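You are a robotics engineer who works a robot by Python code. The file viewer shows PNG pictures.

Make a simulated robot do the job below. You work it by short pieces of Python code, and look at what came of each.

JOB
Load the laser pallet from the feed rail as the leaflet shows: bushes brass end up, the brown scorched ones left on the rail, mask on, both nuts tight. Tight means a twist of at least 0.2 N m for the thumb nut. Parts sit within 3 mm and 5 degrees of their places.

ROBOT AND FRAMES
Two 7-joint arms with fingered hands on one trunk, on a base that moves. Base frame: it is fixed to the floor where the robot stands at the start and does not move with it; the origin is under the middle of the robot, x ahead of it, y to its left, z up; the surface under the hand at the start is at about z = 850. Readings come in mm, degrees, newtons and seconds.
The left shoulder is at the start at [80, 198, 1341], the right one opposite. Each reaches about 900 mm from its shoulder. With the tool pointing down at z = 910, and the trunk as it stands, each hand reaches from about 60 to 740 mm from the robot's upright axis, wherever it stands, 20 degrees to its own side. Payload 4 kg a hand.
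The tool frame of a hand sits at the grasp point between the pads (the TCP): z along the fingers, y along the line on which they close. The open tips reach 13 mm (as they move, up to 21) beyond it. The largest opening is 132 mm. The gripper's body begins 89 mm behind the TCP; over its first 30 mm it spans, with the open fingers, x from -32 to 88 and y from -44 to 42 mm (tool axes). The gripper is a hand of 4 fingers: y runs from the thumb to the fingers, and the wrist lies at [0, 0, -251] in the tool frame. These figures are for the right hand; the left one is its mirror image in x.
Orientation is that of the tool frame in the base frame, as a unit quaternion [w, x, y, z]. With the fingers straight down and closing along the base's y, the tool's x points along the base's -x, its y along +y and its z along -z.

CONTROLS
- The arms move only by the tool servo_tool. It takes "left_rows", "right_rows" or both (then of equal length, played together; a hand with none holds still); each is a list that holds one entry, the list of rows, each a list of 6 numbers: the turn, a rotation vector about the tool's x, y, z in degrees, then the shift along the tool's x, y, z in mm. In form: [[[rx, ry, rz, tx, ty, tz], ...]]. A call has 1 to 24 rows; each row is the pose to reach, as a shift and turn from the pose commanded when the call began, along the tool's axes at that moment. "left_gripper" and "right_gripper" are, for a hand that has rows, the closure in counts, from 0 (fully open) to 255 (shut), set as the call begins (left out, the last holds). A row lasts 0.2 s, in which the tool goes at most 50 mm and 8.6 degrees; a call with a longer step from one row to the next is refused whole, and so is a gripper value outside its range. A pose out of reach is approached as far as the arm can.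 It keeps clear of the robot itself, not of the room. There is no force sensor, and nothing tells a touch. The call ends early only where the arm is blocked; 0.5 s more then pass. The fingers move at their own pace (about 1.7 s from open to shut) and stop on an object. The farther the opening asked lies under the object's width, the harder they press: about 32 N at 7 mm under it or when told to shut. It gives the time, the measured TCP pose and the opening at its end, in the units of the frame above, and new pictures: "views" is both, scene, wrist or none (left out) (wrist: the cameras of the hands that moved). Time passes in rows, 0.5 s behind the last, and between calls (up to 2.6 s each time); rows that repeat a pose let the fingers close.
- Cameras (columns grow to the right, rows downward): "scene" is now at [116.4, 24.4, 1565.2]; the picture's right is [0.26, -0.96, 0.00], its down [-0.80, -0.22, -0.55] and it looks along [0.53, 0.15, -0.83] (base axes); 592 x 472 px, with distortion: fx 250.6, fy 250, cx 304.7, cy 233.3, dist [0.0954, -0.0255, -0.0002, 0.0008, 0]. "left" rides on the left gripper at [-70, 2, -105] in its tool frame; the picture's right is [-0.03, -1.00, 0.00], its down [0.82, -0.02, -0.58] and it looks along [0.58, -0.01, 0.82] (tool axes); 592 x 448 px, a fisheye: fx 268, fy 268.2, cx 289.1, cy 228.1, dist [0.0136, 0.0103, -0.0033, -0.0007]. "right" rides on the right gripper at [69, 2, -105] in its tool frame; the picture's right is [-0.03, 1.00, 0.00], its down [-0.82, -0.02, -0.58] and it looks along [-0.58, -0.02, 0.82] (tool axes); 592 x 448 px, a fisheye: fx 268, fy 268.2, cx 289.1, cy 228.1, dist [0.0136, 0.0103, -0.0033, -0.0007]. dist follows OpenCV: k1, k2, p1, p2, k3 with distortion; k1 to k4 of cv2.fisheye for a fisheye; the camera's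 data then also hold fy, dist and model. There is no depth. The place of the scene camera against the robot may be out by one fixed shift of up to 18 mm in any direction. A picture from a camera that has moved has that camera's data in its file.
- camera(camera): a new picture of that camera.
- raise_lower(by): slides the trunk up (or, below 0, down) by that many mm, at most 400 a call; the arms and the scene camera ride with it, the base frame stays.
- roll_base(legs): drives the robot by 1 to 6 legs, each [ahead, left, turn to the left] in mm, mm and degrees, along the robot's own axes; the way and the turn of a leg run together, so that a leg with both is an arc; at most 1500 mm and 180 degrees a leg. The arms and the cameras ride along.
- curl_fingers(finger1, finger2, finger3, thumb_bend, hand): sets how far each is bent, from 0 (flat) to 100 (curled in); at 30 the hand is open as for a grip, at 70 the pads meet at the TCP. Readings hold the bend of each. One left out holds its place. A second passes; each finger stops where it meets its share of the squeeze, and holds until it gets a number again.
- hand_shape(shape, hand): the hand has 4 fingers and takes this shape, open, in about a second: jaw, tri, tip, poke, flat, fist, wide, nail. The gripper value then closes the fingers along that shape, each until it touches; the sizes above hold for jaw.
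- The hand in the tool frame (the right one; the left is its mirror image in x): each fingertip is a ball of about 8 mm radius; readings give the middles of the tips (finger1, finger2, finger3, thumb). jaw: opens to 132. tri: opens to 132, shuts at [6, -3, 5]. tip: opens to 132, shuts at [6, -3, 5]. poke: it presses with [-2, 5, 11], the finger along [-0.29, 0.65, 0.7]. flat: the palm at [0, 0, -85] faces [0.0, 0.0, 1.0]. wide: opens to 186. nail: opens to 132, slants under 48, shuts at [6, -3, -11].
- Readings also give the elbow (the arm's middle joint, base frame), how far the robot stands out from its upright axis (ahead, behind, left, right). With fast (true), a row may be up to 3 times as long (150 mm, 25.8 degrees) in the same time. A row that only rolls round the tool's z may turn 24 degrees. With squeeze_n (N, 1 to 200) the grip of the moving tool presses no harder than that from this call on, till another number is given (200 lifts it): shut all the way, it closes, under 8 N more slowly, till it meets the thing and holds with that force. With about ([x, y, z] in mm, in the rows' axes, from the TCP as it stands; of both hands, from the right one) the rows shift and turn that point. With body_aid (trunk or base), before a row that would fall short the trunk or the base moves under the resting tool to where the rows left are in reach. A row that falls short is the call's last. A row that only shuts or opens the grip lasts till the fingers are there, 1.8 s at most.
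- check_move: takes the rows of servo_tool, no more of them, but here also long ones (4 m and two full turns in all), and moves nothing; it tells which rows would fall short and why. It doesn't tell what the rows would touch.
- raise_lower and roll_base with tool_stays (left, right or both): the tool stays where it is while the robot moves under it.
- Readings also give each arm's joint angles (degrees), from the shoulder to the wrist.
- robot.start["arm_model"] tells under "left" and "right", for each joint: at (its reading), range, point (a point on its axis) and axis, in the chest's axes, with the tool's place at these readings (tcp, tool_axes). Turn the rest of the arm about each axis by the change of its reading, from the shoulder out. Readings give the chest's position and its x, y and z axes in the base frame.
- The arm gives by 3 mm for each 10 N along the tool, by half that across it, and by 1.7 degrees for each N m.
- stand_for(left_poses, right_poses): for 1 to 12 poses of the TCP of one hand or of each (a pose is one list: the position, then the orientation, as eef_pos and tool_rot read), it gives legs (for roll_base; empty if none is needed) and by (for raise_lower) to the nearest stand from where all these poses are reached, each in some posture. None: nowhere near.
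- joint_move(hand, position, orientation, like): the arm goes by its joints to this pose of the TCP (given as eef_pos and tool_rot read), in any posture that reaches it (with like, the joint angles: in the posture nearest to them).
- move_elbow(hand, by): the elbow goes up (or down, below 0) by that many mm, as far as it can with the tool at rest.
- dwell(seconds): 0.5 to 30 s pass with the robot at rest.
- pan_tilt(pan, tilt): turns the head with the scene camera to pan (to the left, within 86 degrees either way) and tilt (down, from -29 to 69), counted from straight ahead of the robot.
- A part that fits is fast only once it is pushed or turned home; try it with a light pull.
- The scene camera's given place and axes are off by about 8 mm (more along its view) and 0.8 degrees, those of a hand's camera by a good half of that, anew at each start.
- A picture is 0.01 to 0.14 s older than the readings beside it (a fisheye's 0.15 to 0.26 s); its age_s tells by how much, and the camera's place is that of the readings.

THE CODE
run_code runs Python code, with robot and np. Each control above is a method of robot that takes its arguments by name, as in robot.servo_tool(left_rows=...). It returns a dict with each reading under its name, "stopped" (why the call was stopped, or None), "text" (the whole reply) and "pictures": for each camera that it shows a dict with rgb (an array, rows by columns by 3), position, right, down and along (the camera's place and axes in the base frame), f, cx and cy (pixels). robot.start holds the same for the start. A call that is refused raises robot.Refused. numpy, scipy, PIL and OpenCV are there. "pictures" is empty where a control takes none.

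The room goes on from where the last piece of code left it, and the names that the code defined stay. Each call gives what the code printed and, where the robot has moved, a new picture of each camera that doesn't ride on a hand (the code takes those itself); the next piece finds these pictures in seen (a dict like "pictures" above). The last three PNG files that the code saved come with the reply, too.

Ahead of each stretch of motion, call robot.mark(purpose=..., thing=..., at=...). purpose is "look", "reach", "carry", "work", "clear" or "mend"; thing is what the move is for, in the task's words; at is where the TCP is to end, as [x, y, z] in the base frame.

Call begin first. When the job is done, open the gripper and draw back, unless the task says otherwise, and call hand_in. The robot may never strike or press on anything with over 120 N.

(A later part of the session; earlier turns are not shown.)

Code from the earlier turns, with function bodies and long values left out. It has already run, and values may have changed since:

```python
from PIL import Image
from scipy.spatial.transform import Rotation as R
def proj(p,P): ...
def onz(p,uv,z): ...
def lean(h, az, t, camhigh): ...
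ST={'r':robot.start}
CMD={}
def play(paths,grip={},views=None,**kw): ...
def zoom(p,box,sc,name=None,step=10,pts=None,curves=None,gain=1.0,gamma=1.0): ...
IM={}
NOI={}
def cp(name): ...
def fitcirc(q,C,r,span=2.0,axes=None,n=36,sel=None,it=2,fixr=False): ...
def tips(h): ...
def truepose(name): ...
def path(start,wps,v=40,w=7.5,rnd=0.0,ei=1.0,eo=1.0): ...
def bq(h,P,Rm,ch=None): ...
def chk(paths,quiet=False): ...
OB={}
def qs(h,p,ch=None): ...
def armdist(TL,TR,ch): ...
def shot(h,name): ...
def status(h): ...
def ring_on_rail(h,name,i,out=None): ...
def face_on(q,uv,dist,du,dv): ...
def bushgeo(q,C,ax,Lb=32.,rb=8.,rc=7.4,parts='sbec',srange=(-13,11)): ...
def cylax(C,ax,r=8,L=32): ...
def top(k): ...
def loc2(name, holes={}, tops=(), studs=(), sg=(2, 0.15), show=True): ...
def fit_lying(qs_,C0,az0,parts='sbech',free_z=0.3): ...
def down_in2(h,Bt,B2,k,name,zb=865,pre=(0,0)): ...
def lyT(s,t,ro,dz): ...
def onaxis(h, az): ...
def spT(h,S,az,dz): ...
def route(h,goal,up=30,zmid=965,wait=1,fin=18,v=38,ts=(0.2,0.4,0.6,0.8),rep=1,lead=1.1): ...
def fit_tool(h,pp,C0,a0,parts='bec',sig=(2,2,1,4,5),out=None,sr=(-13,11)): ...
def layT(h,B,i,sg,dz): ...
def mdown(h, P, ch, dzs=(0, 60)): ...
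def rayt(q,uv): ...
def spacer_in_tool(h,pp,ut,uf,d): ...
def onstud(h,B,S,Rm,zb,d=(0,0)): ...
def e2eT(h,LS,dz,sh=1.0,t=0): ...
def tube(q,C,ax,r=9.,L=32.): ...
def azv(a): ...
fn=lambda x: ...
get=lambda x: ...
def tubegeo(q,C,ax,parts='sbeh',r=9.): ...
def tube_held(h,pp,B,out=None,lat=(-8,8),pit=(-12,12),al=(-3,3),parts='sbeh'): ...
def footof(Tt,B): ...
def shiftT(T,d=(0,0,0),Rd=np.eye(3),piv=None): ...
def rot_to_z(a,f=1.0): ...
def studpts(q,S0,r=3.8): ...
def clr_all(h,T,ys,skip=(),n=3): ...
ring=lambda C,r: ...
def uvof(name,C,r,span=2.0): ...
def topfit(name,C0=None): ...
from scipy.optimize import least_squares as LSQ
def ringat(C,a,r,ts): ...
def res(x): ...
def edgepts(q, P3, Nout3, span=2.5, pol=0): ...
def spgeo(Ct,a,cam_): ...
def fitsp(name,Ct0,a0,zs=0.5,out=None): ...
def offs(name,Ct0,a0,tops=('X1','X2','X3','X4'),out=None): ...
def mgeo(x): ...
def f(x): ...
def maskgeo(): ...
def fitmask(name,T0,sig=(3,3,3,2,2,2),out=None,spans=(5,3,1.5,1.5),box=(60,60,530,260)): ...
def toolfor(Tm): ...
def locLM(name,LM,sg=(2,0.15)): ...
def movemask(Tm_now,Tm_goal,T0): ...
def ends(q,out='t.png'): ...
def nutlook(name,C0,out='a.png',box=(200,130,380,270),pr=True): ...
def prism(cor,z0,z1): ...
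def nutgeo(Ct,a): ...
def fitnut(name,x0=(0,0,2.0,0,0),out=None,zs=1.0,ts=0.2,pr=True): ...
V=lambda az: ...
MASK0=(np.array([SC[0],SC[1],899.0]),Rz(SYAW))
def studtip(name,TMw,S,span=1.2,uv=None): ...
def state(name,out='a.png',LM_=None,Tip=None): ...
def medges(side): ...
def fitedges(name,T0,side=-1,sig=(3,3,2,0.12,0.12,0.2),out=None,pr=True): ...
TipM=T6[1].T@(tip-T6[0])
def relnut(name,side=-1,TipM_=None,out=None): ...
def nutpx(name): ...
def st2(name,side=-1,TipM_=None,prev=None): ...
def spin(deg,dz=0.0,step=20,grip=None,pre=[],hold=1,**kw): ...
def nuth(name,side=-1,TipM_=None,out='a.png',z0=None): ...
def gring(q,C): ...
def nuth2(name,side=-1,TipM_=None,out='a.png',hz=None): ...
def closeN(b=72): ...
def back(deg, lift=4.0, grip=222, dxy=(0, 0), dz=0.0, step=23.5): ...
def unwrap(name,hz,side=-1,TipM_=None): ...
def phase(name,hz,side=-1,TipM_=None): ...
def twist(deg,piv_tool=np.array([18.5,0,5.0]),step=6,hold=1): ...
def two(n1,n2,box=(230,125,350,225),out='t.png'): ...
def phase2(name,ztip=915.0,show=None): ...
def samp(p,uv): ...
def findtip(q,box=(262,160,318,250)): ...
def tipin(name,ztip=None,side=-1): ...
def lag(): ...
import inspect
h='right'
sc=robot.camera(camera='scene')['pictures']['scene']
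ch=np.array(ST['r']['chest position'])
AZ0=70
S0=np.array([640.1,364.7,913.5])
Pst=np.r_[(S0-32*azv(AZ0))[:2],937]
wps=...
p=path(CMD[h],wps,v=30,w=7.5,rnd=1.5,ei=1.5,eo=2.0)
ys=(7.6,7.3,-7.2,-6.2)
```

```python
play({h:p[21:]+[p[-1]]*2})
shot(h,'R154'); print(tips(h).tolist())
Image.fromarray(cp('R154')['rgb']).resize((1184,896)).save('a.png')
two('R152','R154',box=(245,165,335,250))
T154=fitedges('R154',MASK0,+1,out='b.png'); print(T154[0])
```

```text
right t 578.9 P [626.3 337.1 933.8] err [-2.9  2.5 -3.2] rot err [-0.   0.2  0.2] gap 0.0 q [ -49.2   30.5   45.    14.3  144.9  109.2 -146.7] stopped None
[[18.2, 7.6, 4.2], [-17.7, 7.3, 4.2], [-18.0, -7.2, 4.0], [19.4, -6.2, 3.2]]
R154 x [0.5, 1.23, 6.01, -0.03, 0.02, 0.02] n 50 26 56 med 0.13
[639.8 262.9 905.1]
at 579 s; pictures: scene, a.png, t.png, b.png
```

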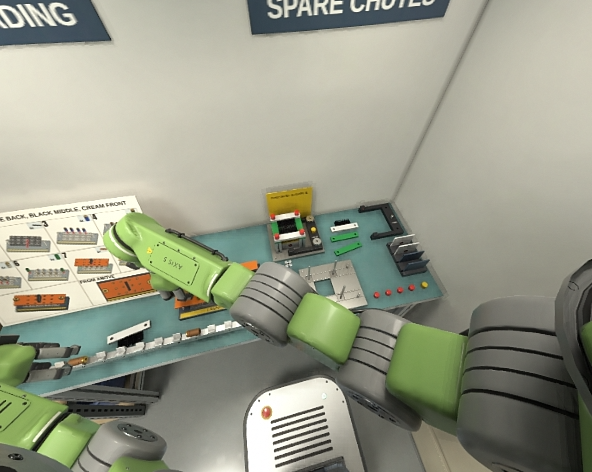

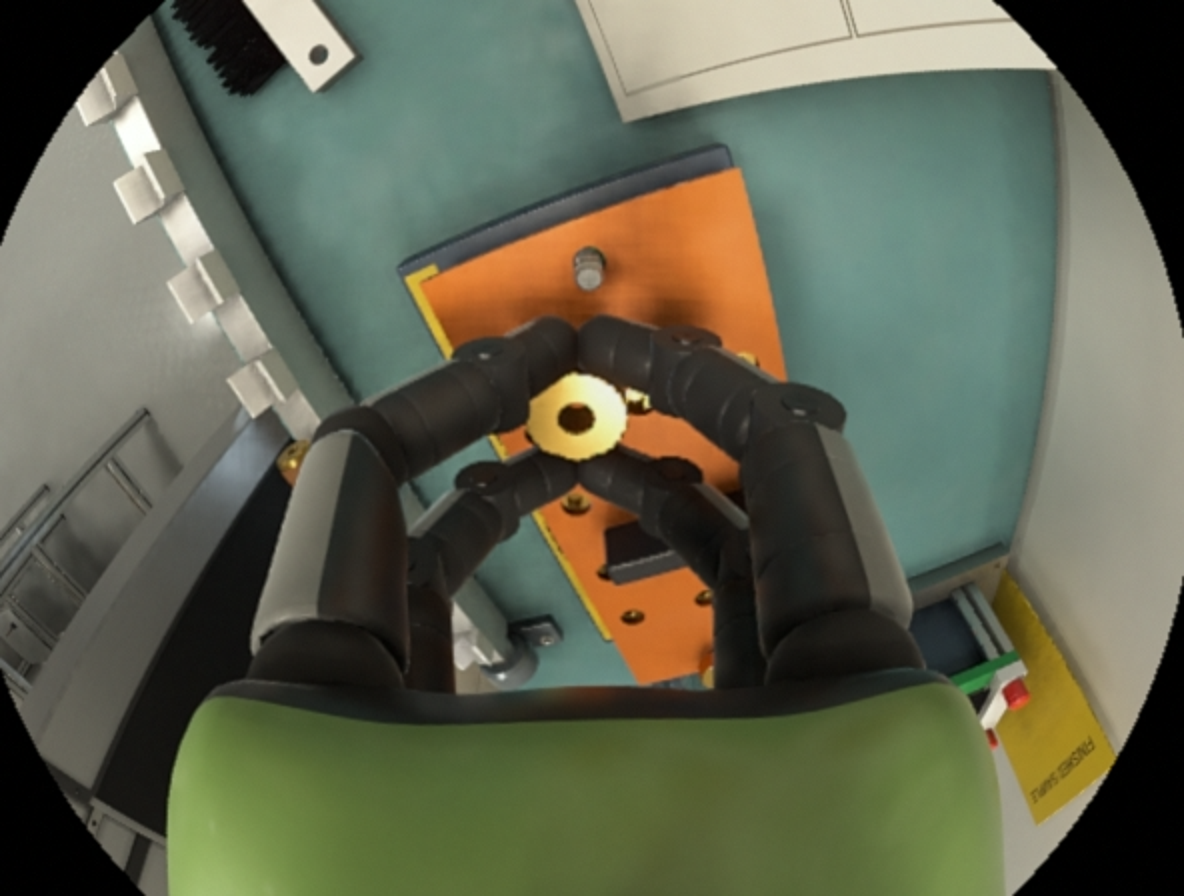

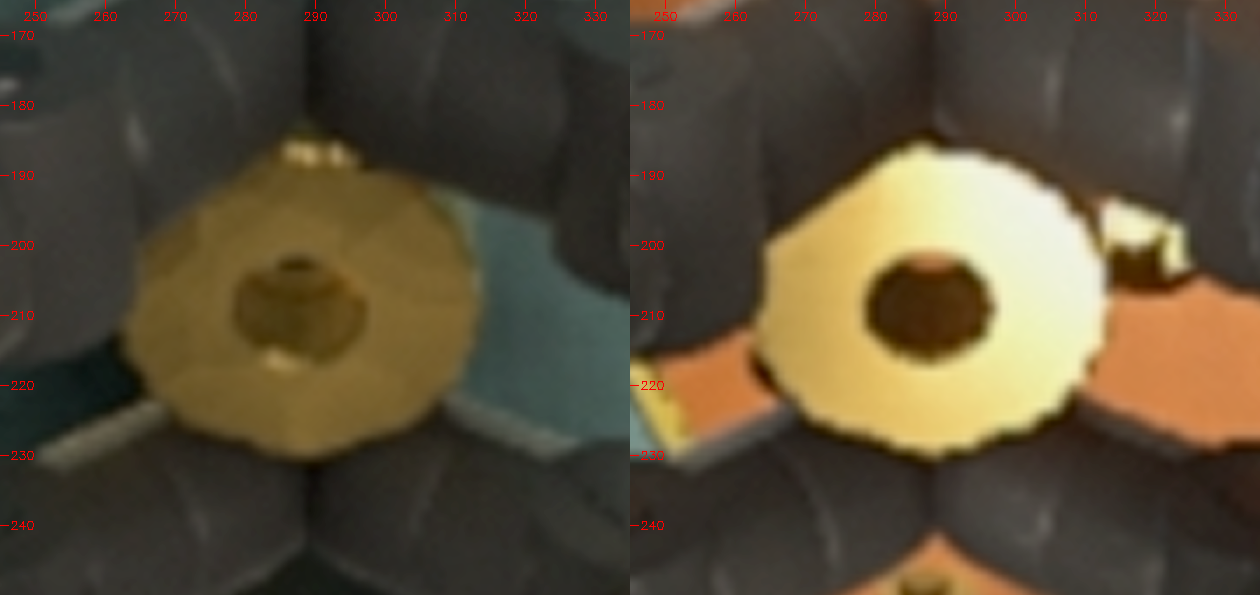

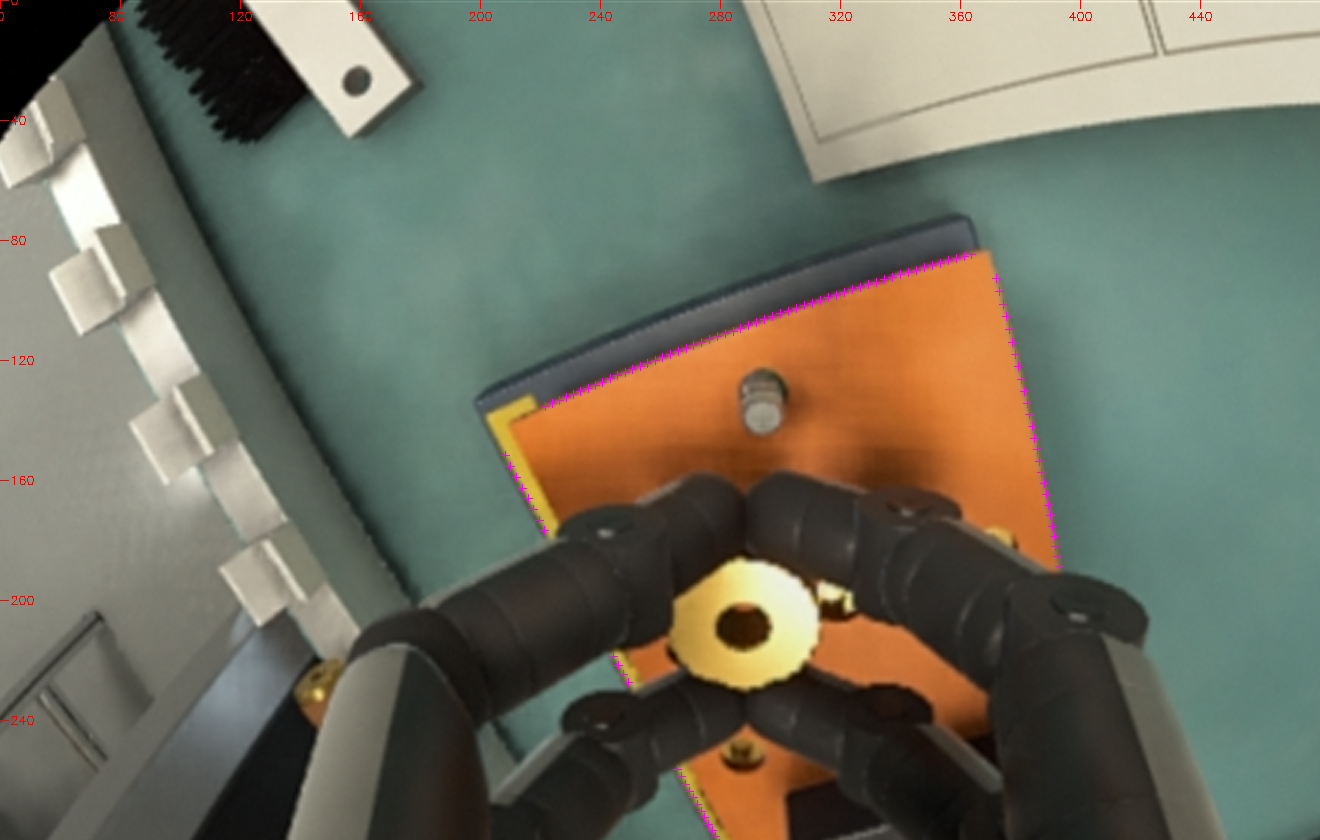

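```python
q=cp('R154'); P_,R_=truepose('R154')
print('cam',q['position'],'age',IM['R154']['p'].get('age_s'))
Sx=T154[0]+T154[1]@[0,103,14.8]; Hx=T154[0]+T154[1]@[0,103,0]
zoom(q,(270,110,320,160),18,'a.png',gamma=0.8,pts=proj(q,np.vstack([ring(Sx,2.8),ring(Hx,4.4)])))
zoom(q,(270,110,320,160),18,'b.png',gamma=0.8)
print(Sx,Hx,proj(q,np.array([Sx,Hx])))
for n in IM:
    if n.startswith('R1') and len(n)==4 and 118<=int(n[1:])<=147:
        try:
            T=fitedges(n,MASK0,-1,pr=False); print(n,(T[0]-MASK0[0]).round(1),truepose(n)[0].round(0))
        except Exception as e: print(n,'x')
```

```text
cam [ 651.3  403.4 1050.4] age 0.221
[640.6 365.9 919.8] [640.6 365.9 905. ] [[292.4 139.5]
 [291.8 132. ]]
R118 [1.7 1.5 1.1] [640. 159. 929.]
R119 [0.3 1.  1.9] [640. 158. 928.]
R120 [1.2 0.7 1.2] [638. 159. 924.]
R121 [-0.2  0.4  2.1] [639. 159. 924.]
R122 [0.7 0.6 3.2] [637. 159. 925.]
R123 [1.5 1.1 2.2] [639. 159. 921.]
R124 [-0.8  1.4  2.6] [639. 159. 919.]
R125 [1.4 1.9 2.7] [640. 160. 919.]
R126 [-1.5  0.6  2.8] [639. 158. 918.]
R127 [ 0.1  0.7 -0.5] [641. 159. 918.]
R128 [ 0.6 -0.1  0.5] [639. 158. 917.]
R129 [-0.7 -0.1 -1.7] [639. 159. 916.]
R130 [ 1.2  0.7 -0.7] [639. 159. 915.]
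R131 [1.8 0.3 2.2] [641. 159. 915.]
R132 [ 3.5 -0.3  2.6] [639. 159. 914.]
R133 [1.9 0.8 1.8] [640. 160. 914.]
R134 [ 2.6 -1.1  2.4] [640. 158. 917.]
R135 [0.3 0.1 1.8] [640. 159. 916.]
R136 [1.1 0.4 1.9] [628. 172. 919.]
R137 [1.8 1.  1.4] [632. 175. 919.]
R138 [ 2.5 -1.8  2.6] [635. 174. 918.]
R140 [-0.1  0.4  1.7] [622. 165. 917.]
R141 [-0.8  1.3  3.5] [622. 166. 918.]
R144 [-0.1  1.   1.8] [628. 174. 918.]
R146 [0. 0. 0.] [ 794. -269.  897.]
R147 [0. 0. 0.] [ 796. -269.  865.]
at 579 s; pictures: a.png, b.png
```

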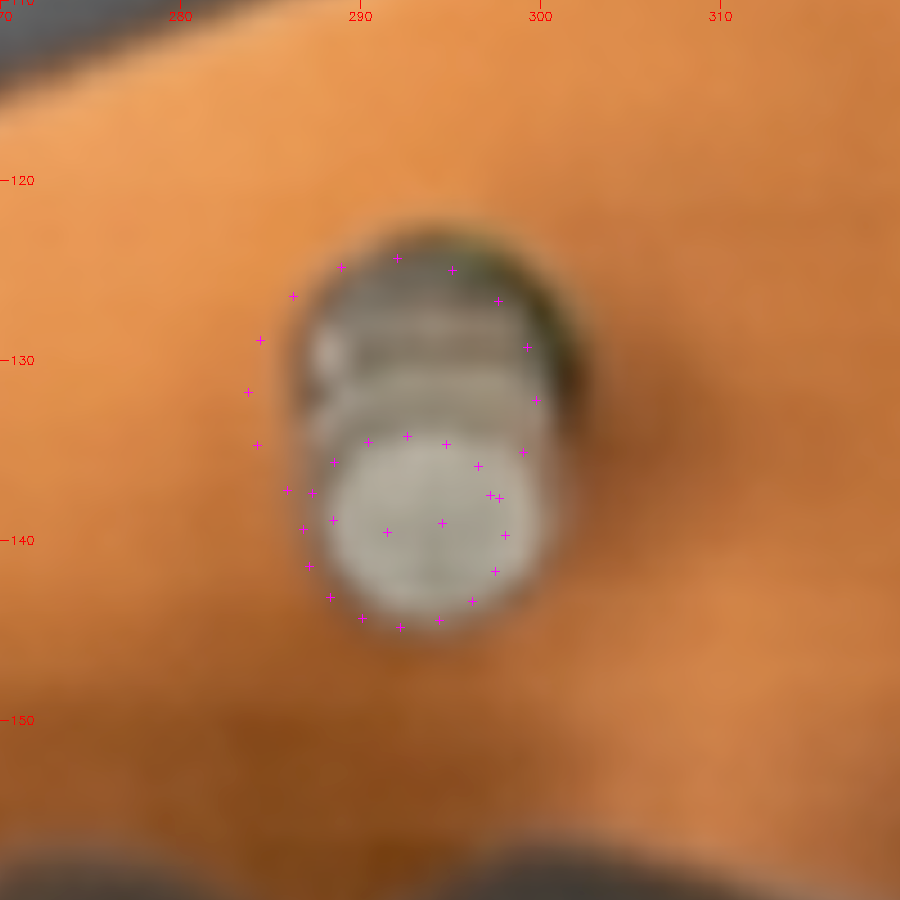

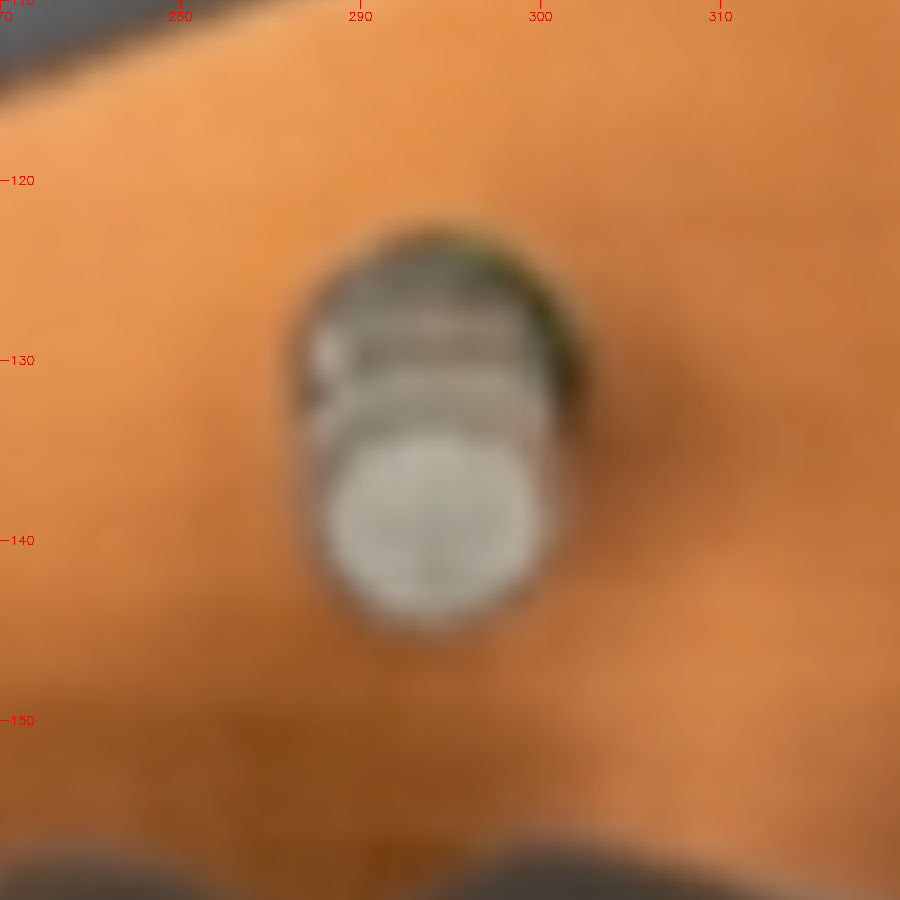

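```python
for n in ('R154','R155','R156'):
    if n!='R154': shot(h,n)
    T=fitedges(n,MASK0,+1,sig=(3,3,6,0.12,0.12,0.3)); q=cp(n); P_,R_=truepose(n)
    C=onz(q,np.array([294.1,139.1]),T[0][2]+14.8)[0]; c=fitcirc(q,C,2.9,span=0.8,it=3)
    Hc=onz(q,np.array([294.3,130.5]),T[0][2])[0]; c2=fitcirc(q,Hc,4.5,span=0.8,it=3,sel=np.r_[-20:171:8])
    print('  tip',c[0].round(2).tolist(),round(c[1],2),'in mask',(T[1].T@(c[0]-T[0])).round(2).tolist(),' hole',(T[1].T@(c2[0]-T[0])).round(2).tolist(),round(c2[1],2),'tip in tool',(R_.T@(c[0]-P_)).round(2).tolist())
print(OB['pallet'].min(0),OB['pallet'].max(0))
pal=OB['pallet']
zoom(q,(160,40,420,200),5,'a.png',step=20,pts=proj(q,pal[(pal[:,1]>330)]))
```

```text
R154 x [0.51, 1.23, 5.98, -0.04, 0.02, 0.01] n 48 26 56 med 0.12
  tip [641.45, 365.88, 919.84] 2.79 in mask [0.87, 102.98, 14.87]  hole [1.58, 103.69, 0.07] 4.1 tip in tool [33.29, 3.85, 13.99]
R155 x [0.49, 1.23, 6.01, -0.03, 0.02, 0.03] n 51 26 56 med 0.12
  tip [641.45, 365.89, 919.87] 2.78 in mask [0.89, 102.99, 14.86]  hole [1.8, 103.87, 0.06] 3.89 tip in tool [33.3, 3.84, 13.96]
R156 x [0.48, 1.23, 6.02, -0.03, 0.01, 0.05] n 52 26 56 med 0.14
  tip [641.46, 365.92, 919.88] 2.78 in mask [0.91, 103.02, 14.86]  hole [1.81, 103.9, 0.06] 3.87 tip in tool [33.33, 3.84, 13.95]
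[572. 141. 849.] [697.  381.  862.8]
at 579 s; pictures: a.png
```

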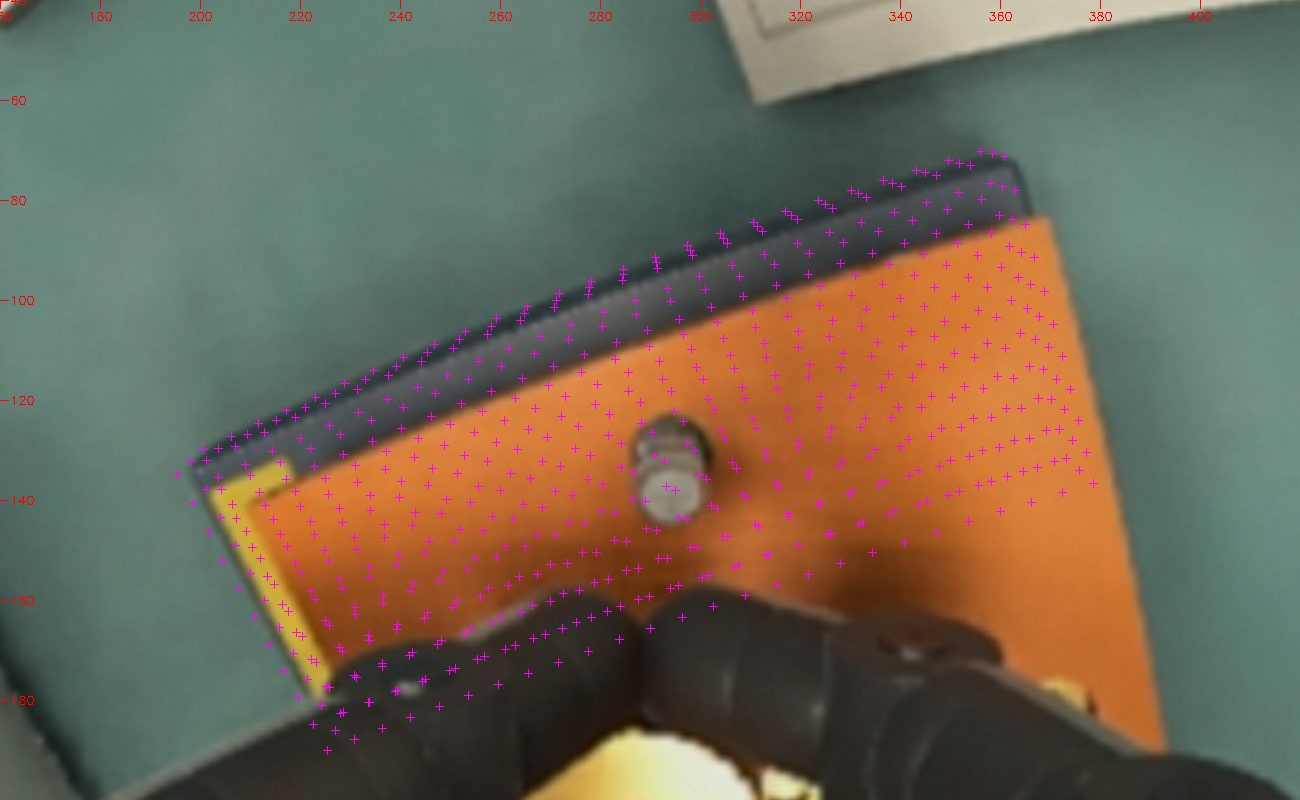

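```python
def fitedges(name,T0,side=-1,sig=(3,3,3,0.12,0.12,0.25),out=None,pr=True):
    NOI[name]=np.zeros(6); q=cp(name); MP_,MN_=medges(side); x=np.zeros(6)
    piv=T0[0]+T0[1]@[0,103*side,0]
    def TT(x):
        Rd=R.from_rotvec(x[3:],degrees=True).as_matrix(); return (piv+Rd@(T0[0]-piv)+x[:3],Rd@T0[1])
    for span in (7,3,2):
        T=TT(x); P3=T[0]+MP_@T[1].T; N3=MN_@T[1].T
        uv=proj(q,P3); un=proj(q,P3+0.3*N3)-uv; un/=np.linalg.norm(un,axis=1)[:,None]+1e-12
        s=np.linspace(-span-4,span+4,81); E=uv.copy(); ok=np.zeros(len(uv),bool); ds=s[1]-s[0]; k3=int(2.8/ds)
        for k,(u,n) in enumerate(zip(uv,un)):
            if not(12<u[0]<580 and 12<u[1]<330 and np.hypot(u[0]-289,u[1]-228)<285): continue
            v=samp(q,u+s[:,None]*n).astype(float)
            isor=(v[:,0]>1.38*v[:,1])&(v[:,0]>100)&(v[:,0]>2*v[:,2])
            tr=np.where(isor[:-1]&~isor[1:]&(np.abs(s[:-1])<=span+1))[0]
            if len(tr)!=1: continue
            j=tr[0]
            if j-k3<0 or j+k3>80: continue
            a=v[j-k3]; b=v[j+k3]; yel=b[0]>b[1]+6 and b[1]>a[1]+15 and b[2]<0.6*b[1]
            if not (yel or (b[0]<b[1]+6 and b.max()>45)): continue
            g=np.convolve(np.gradient(v[:,1],s) if yel else -np.gradient(v[:,0],s),np.ones(5)/5,'same')
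            i=np.argmax(np.where(np.abs(s-s[j])<=1.8,g,-99))
            ok[k]=g[i]>10 and abs(s[i])<span-0.1
            E[k]=u+s[i]*n
        def f(x):
            T=TT(x); return np.r_[((proj(q,T[0]+MP_[ok]@T[1].T)-E[ok])*un[ok]).sum(1)/0.5,x/np.array(sig)]
        s_=LSQ(f,x,loss='soft_l1',f_scale=1.0); x=s_.x
    T=TT(x); n=len(np.arange(-112,113,2.5))
    if pr: print(name,'x',x.round(2).tolist(),'n',ok[:n].sum(),ok[n:2*n].sum(),ok[2*n:].sum(),'med',(np.median(np.abs(s_.fun[:-6]))*0.5).round(2))
    if out: zoom(q,(100,20,480,330),3.5,out,step=40,pts=proj(q,T[0]+MP_[ok]@T[1].T)) if False else zoom(q,(100,20,480,330),3,out,step=40,pts=proj(q,T[0]+MP_[ok]@T[1].T))
    return T
for n in ('R154','R155','R156'):
    T=fitedges(n,MASK0,+1,out='a.png'); q=cp(n); P_,R_=truepose(n)
    C=onz(q,np.array([294.1,139.1]),T[0][2]+14.8)[0]; c=fitcirc(q,C,2.9,span=0.8,it=3)
    Hc=onz(q,np.array([294.3,130.5]),T[0][2])[0]; c2=fitcirc(q,Hc,4.5,span=0.8,it=3,sel=np.r_[-20:171:8],fixr=True)
    print('  tip',c[0].round(2).tolist(),round(c[1],2),'in mask',(T[1].T@(c[0]-T[0])).round(2).tolist(),' hole',(T[1].T@(c2[0]-T[0])).round(2).tolist(),round(c2[1],2),'tip in tool',(R_.T@(c[0]-P_)).round(2).tolist())
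for n in ('R118','R119','R121','R131'): fitedges(n,MASK0,-1)
```

```text
R154 x [1.75, 0.42, 1.26, -0.08, 0.02, -0.06] n 55 27 61 med 0.16
  tip [641.1, 364.54, 915.19] 2.89 in mask [-0.71, 102.43, 14.93]  hole [-0.06, 102.99, 0.14] 4.5 tip in tool [31.92, 3.99, 18.64]
R155 x [1.77, 0.41, 1.22, -0.06, 0.02, -0.07] n 54 27 61 med 0.18
  tip [641.09, 364.53, 915.12] 2.88 in mask [-0.74, 102.43, 14.9]  hole [-0.08, 102.98, 0.1] 4.5 tip in tool [31.91, 3.98, 18.71]
R156 x [1.75, 0.43, 1.28, -0.07, 0.02, -0.07] n 55 27 61 med 0.17
  tip [641.1, 364.57, 915.21] 2.88 in mask [-0.71, 102.45, 14.93]  hole [-0.11, 102.98, 0.13] 4.5 tip in tool [31.95, 3.98, 18.62]
R118 x [1.63, 1.5, 1.09, -0.01, -0.0, -0.03] n 25 25 6 med 0.01
R119 x [0.14, 0.57, 1.88, -0.02, -0.0, -0.11] n 26 19 3 med 0.03
R121 x [0.11, 0.32, 1.96, -0.17, -0.1, 0.04] n 23 50 17 med 0.12
R131 x [1.64, -0.08, 2.22, -0.03, -0.01, -0.08] n 25 20 1 med 0.07
at 579 s; pictures: a.png
```

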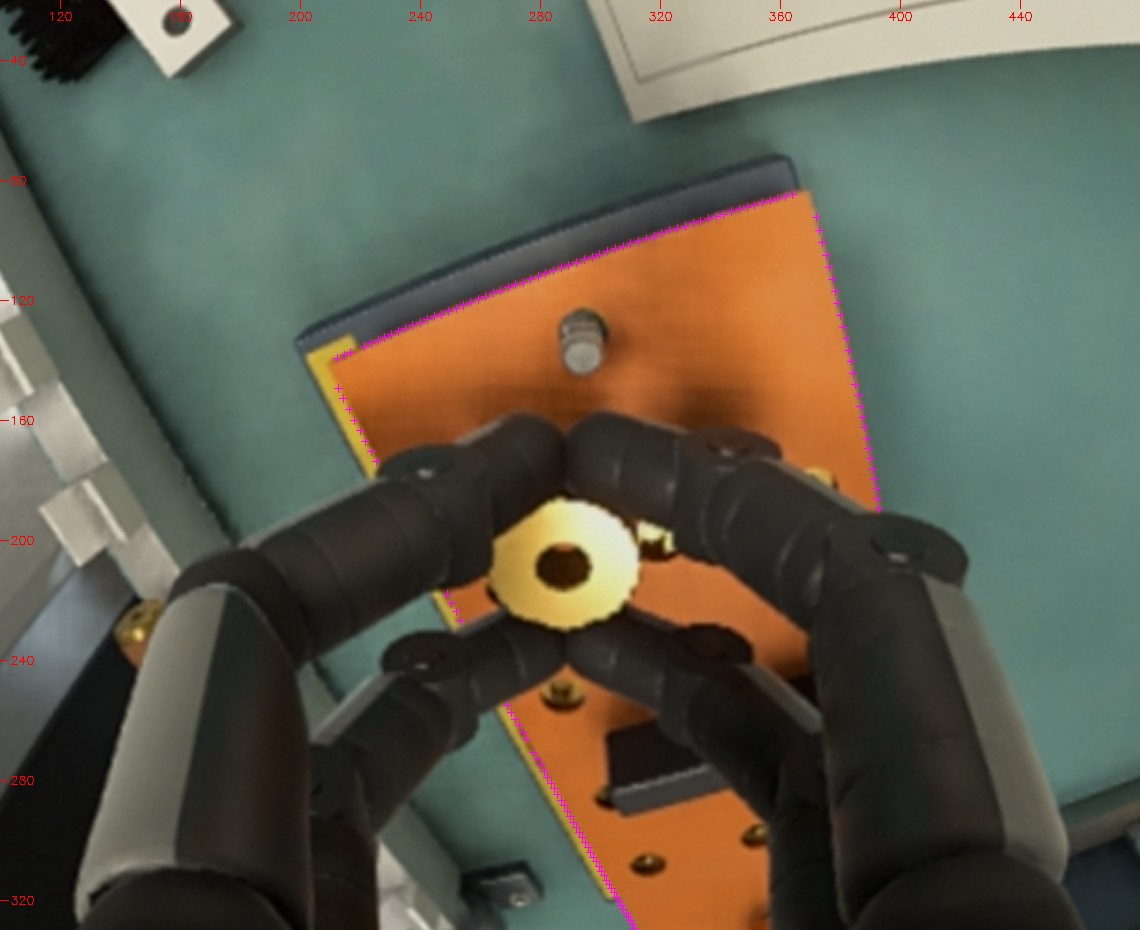

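```python
TipL=np.array([-0.72,102.44,14.9])
for n in ('R118','R119','R154','R155'):
    fitnut(n,x0=(0,0,1.3,0,0)); print(nutpx(n))
two('R118','R155',box=(250,170,330,245))
```

```text
R118 nut top in tool [-1.78, 0.21, 3.75] tilt deg [0.8, 0.3] med 0.3
([0.2, 0.24, 0.9], 4.84, [-0.1, 0.21, 0.9], 12.97)
R119 nut top in tool [-1.98, 0.3, 4.01] tilt deg [1.7, 1.9] med 0.34
([0.02, 0.34, 0.9], 4.86, [0.0, 0.01, 0.9], 13.21)
R154 nut top in tool [-2.05, -0.01, 4.6] tilt deg [-1.9, 4.0] med 0.28
([0.27, -0.25, 0.9], 4.75, [0.33, 0.2, 0.9], 12.64)
R155 nut top in tool [-1.05, -0.17, 3.12] tilt deg [-2.2, 0.5] med 0.25
([0.27, -0.25, 0.9], 4.73, [0.37, 0.19, 0.9], 12.64)
at 579 s; pictures: t.png
```

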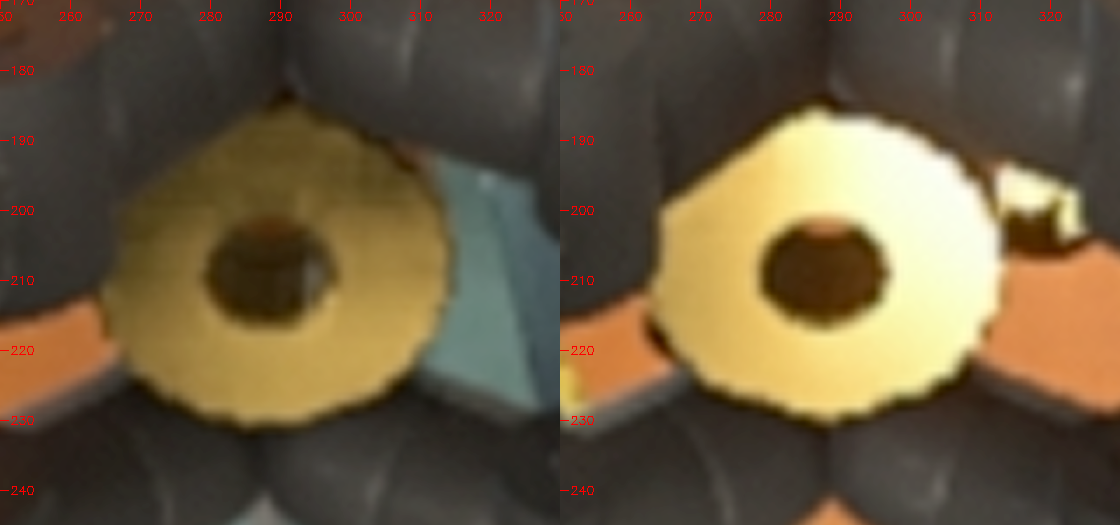

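```python
NB_in=np.array([0.0,-0.15,13.1])
d=relnut('R155',1,TipL)
Tm=(CMD[h][0]+np.array([-d[0],-d[1],-1.0]),CMD[h][1])
p=path(CMD[h],[Tm],v=9,ei=1.5,eo=2.0); play({h:p+[p[-1]]*2})
d=st2('R157',1,TipL,prev='R155')
T=fitedges('R157',MASK0,1,out='b.png')
```

```text
R155 x [1.77, 0.41, 1.22, -0.06, 0.02, -0.07] n 54 27 61 med 0.18
   nut bottom minus tip [-14.45, -28.75, 5.65] reading [626.6, 335.9, 933.9]
right t 580.7 P [642.  366.2 933.5] err [-1.6  2.8 -2.5] rot err [-0.1  0.1  0.2] gap 0.0 q [ -50.    46.    26.6   13.3  147.5  103.8 -143.4] stopped None
R157 x [1.68, 2.05, 1.75, -0.0, 0.0, -0.06] n 41 9 5 med 0.11
   nut bottom minus tip [0.14, -0.85, 4.47] reading [641.3, 365.3, 933.2]
   in hand ([0.27, -0.21, 0.9], 4.75, [0.35, 0.18, 0.9], 12.65) [[18.2, 7.6, 4.2], [-17.7, 7.3, 4.2], [-18.0, -7.2, 4.0], [19.4, -6.2, 3.2]]
R157 x [1.68, 2.05, 1.75, -0.0, 0.0, -0.06] n 41 9 5 med 0.11
at 581 s; pictures: scene, t.png, b.png
```

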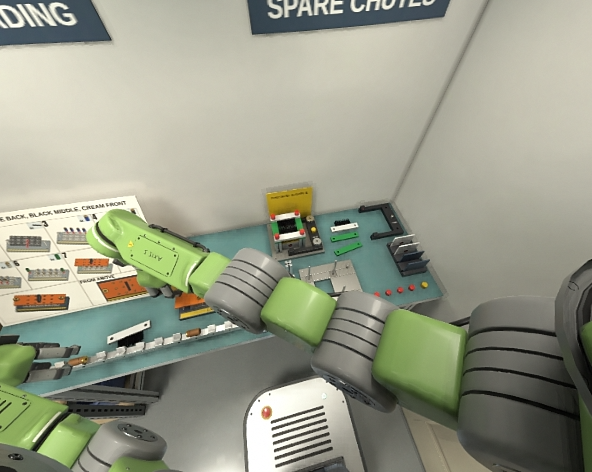

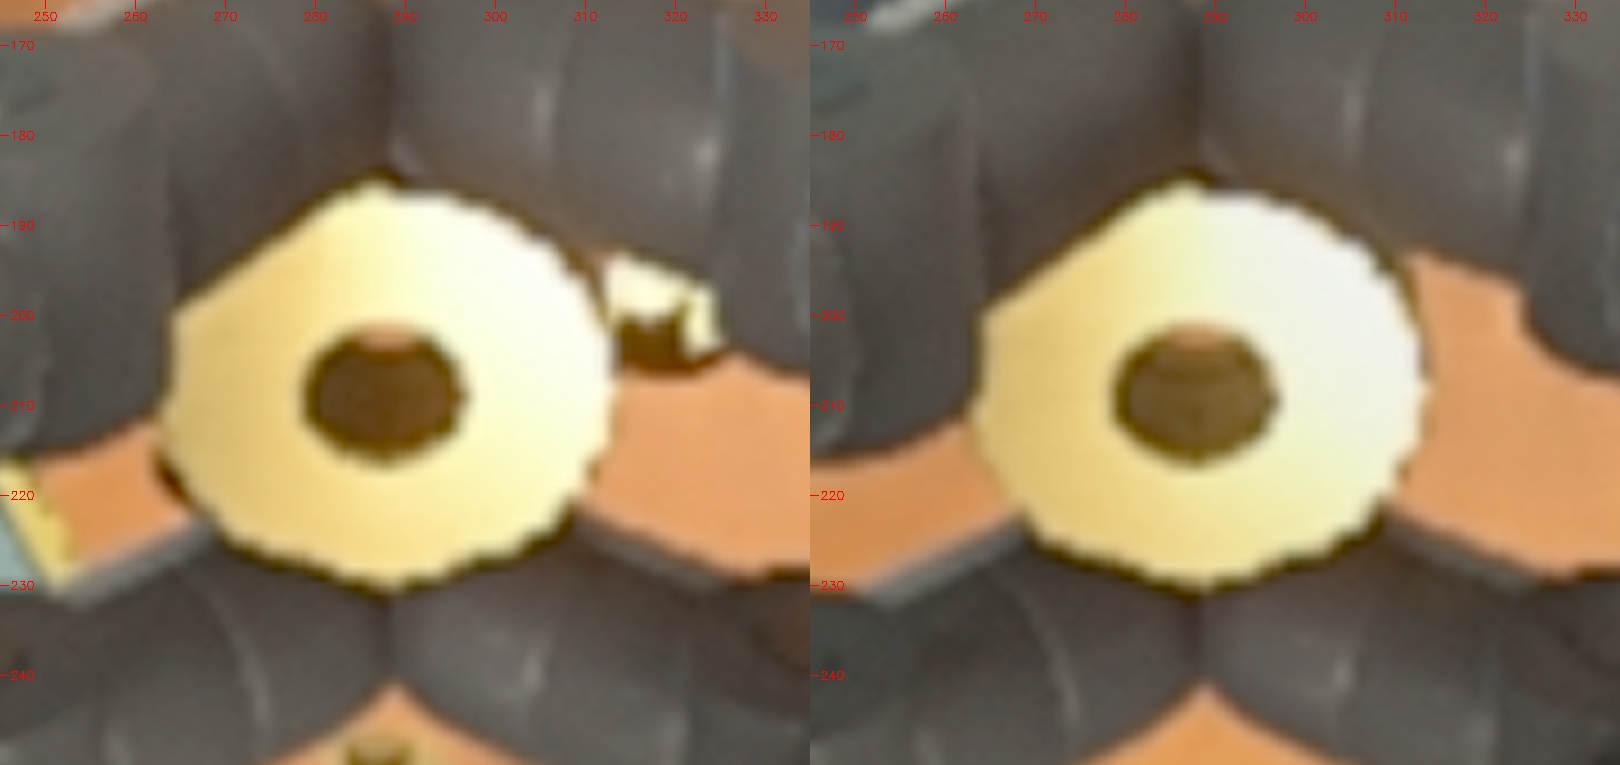

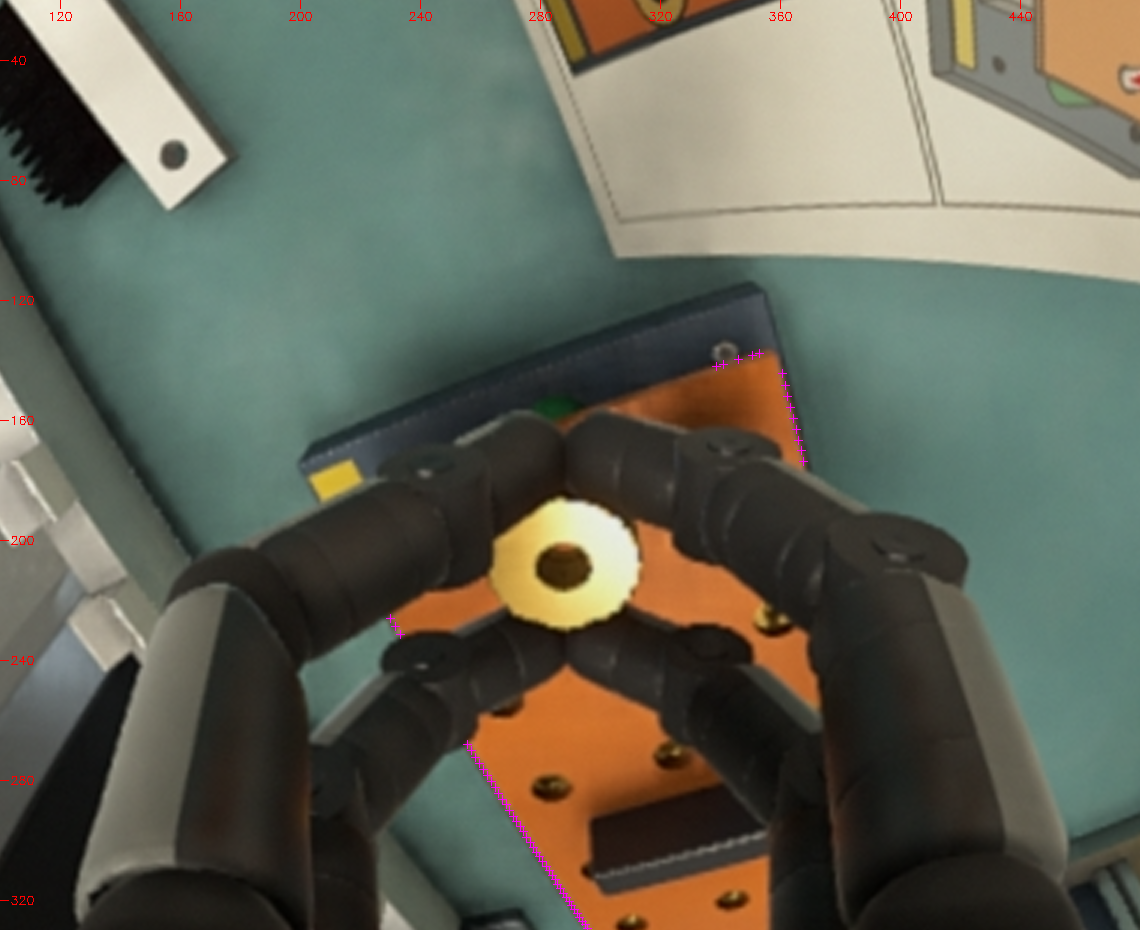

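```python
src=inspect.getsource(fitedges).replace("(v[:,0]>100)","(v[:,0]>72)").replace("b.max()>45","b.max()>30").replace("g[i]>10","g[i]>7")
import linecache
fn='<fe3>'; linecache.cache[fn]=(len(src),None,src.splitlines(True),fn); exec(compile(src,fn,'exec'),globals())
for n in ('R155','R157','R158','R159'):
    if n in('R158','R159'): shot(h,n)
    relnut(n,1,TipL,out='b.png')
```

```text
R155 x [1.77, 0.41, 1.22, -0.06, 0.02, -0.07] n 54 27 61 med 0.18
   nut bottom minus tip [-14.45, -28.75, 5.65] reading [626.6, 335.9, 933.9]
R157 x [1.7, 2.15, 1.69, -0.0, 0.0, -0.08] n 41 9 22 med 0.15
   nut bottom minus tip [0.12, -0.95, 4.52] reading [641.3, 365.3, 933.2]
R158 x [1.68, 2.18, 1.75, 0.0, -0.0, -0.05] n 41 9 22 med 0.12
   nut bottom minus tip [0.13, -0.99, 4.47] reading [641.3, 365.3, 933.2]
R159 x [1.7, 2.19, 1.76, 0.0, -0.01, -0.06] n 41 9 22 med 0.13
   nut bottom minus tip [0.12, -0.99, 4.45] reading [641.3, 365.3, 933.2]
at 581 s; pictures: b.png
```

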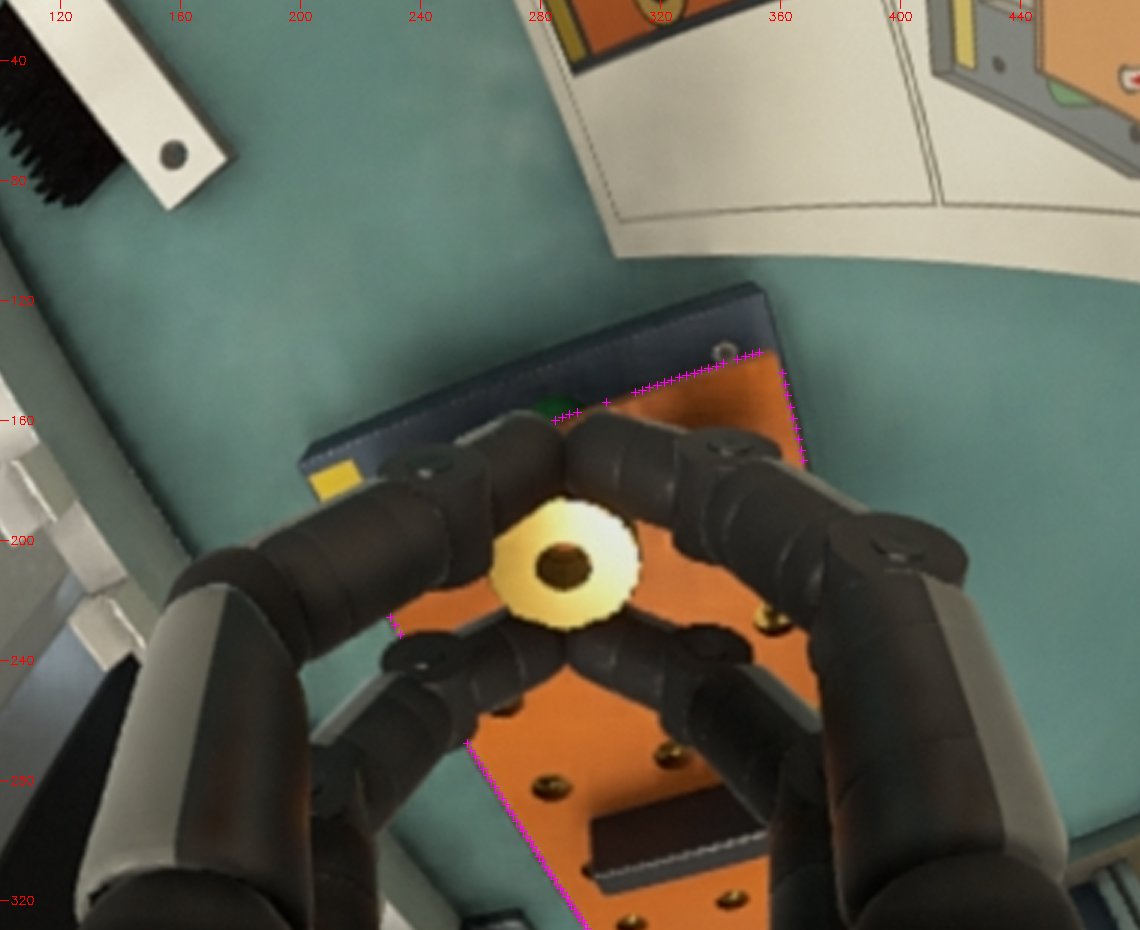

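```python
NBs=NB_in.copy(); NB_in=np.array([-0.1,0.1,13.1])
for n in ('R118','R119','R120','R121','R122','R123','R124','R125'):
    T=fitedges(n,MASK0,-1,pr=False); P_,R_=truepose(n); print(n,(T[1].T@(P_+R_@NB_in-T[0])-TipM).round(2), np.degrees(np.arctan2(R_[1,0],R_[0,0])).round(0))
NB_in=NBs
p=path(CMD[h],[(CMD[h][0]+np.array([-0.1,0.8,-4.2]),CMD[h][1])],v=2.0,ei=1.0,eo=1.0); play({h:p+[p[-1]]*2})
d=st2('R160',1,TipL,prev='R157')
```

```text
R118 [-0.1 -0.6  1.3] 52.0
R119 [ 1.5 -0.6 -1.3] 52.0
R120 [-0.8 -0.1 -4.3] 52.0
R121 [ 0.4  0.8 -4.7] 112.0
R122 [-1.4  0.5 -5.4] 42.0
R123 [-1.  -0.6 -7.6] 42.0
R124 [  1.4  -0.  -10.2] 112.0
R125 [  0.4   0.1 -11.2] 54.0
right t 581.9 P [642.5 364.4 929.9] err [-1.   0.2 -1.9] rot err [-0.1  0.1  0.2] gap 0.0 q [ -49.9   46.1   25.9   13.5  147.8  103.2 -143.1] stopped None
R160 x [2.03, 2.63, 1.87, -0.01, -0.0, -0.11] n 39 9 17 med 0.07
   nut bottom minus tip [0.41, -1.66, 0.44] reading [641.9, 365.1, 929.3]
   in hand ([0.28, -0.2, 0.9], 4.77, [0.35, 0.22, 0.9], 12.63) [[18.2, 7.6, 4.2], [-17.7, 7.3, 4.2], [-18.0, -7.2, 4.0], [19.4, -6.2, 3.2]]
at 582 s; pictures: scene, t.png
```

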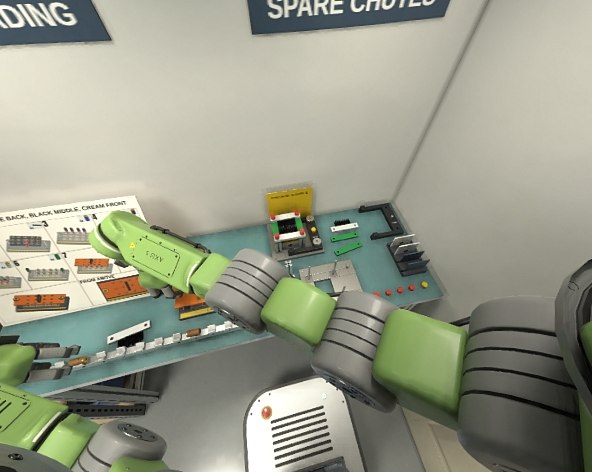

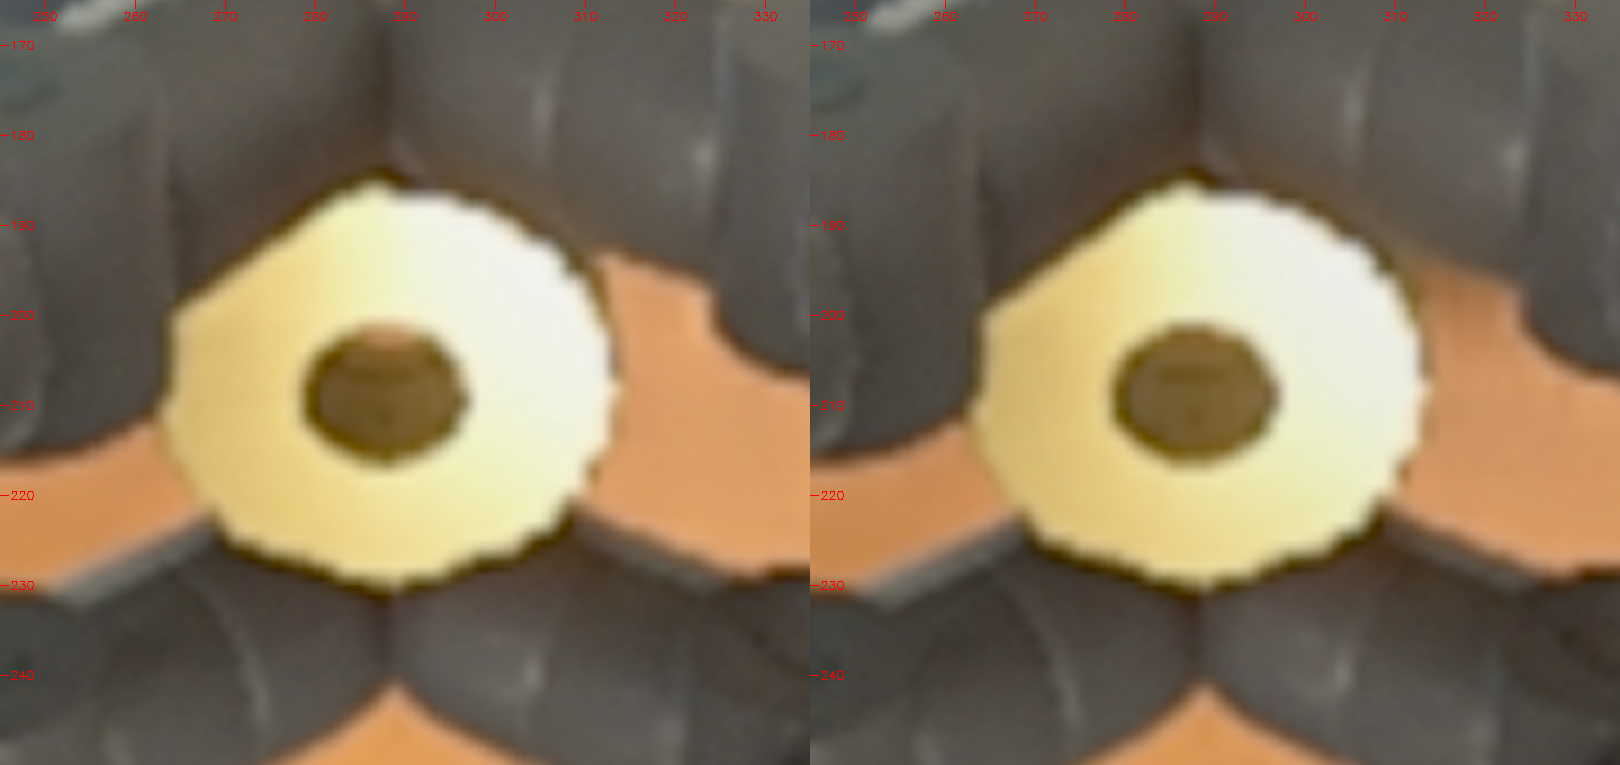

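```python
p=path(CMD[h],[(CMD[h][0]+np.array([-0.5,2.0,-0.8]),CMD[h][1])],v=2.0,ei=0.5,eo=0.5); play({h:p+[p[-1]]*2})
d=st2('R161',1,TipL,prev='R160')
```

```text
right t 582.8 P [640.2 366.8 929.2] err [-2.8  0.6 -1.8] rot err [-0.1  0.1  0.2] gap 0.0 q [ -50.1   46.7   25.1   13.4  148.   102.9 -142.8] stopped None
R161 x [1.1, 1.83, 1.21, -0.0, 0.0, -0.05] n 39 8 15 med 0.1
   nut bottom minus tip [-0.09, 0.45, 0.48] reading [640.5, 366.4, 928.7]
   in hand ([0.27, -0.22, 0.9], 4.76, [0.35, 0.2, 0.9], 12.66) [[18.2, 7.6, 4.2], [-17.7, 7.3, 4.2], [-18.0, -7.2, 4.0], [19.4, -6.2, 3.2]]
at 583 s; pictures: scene, t.png
```

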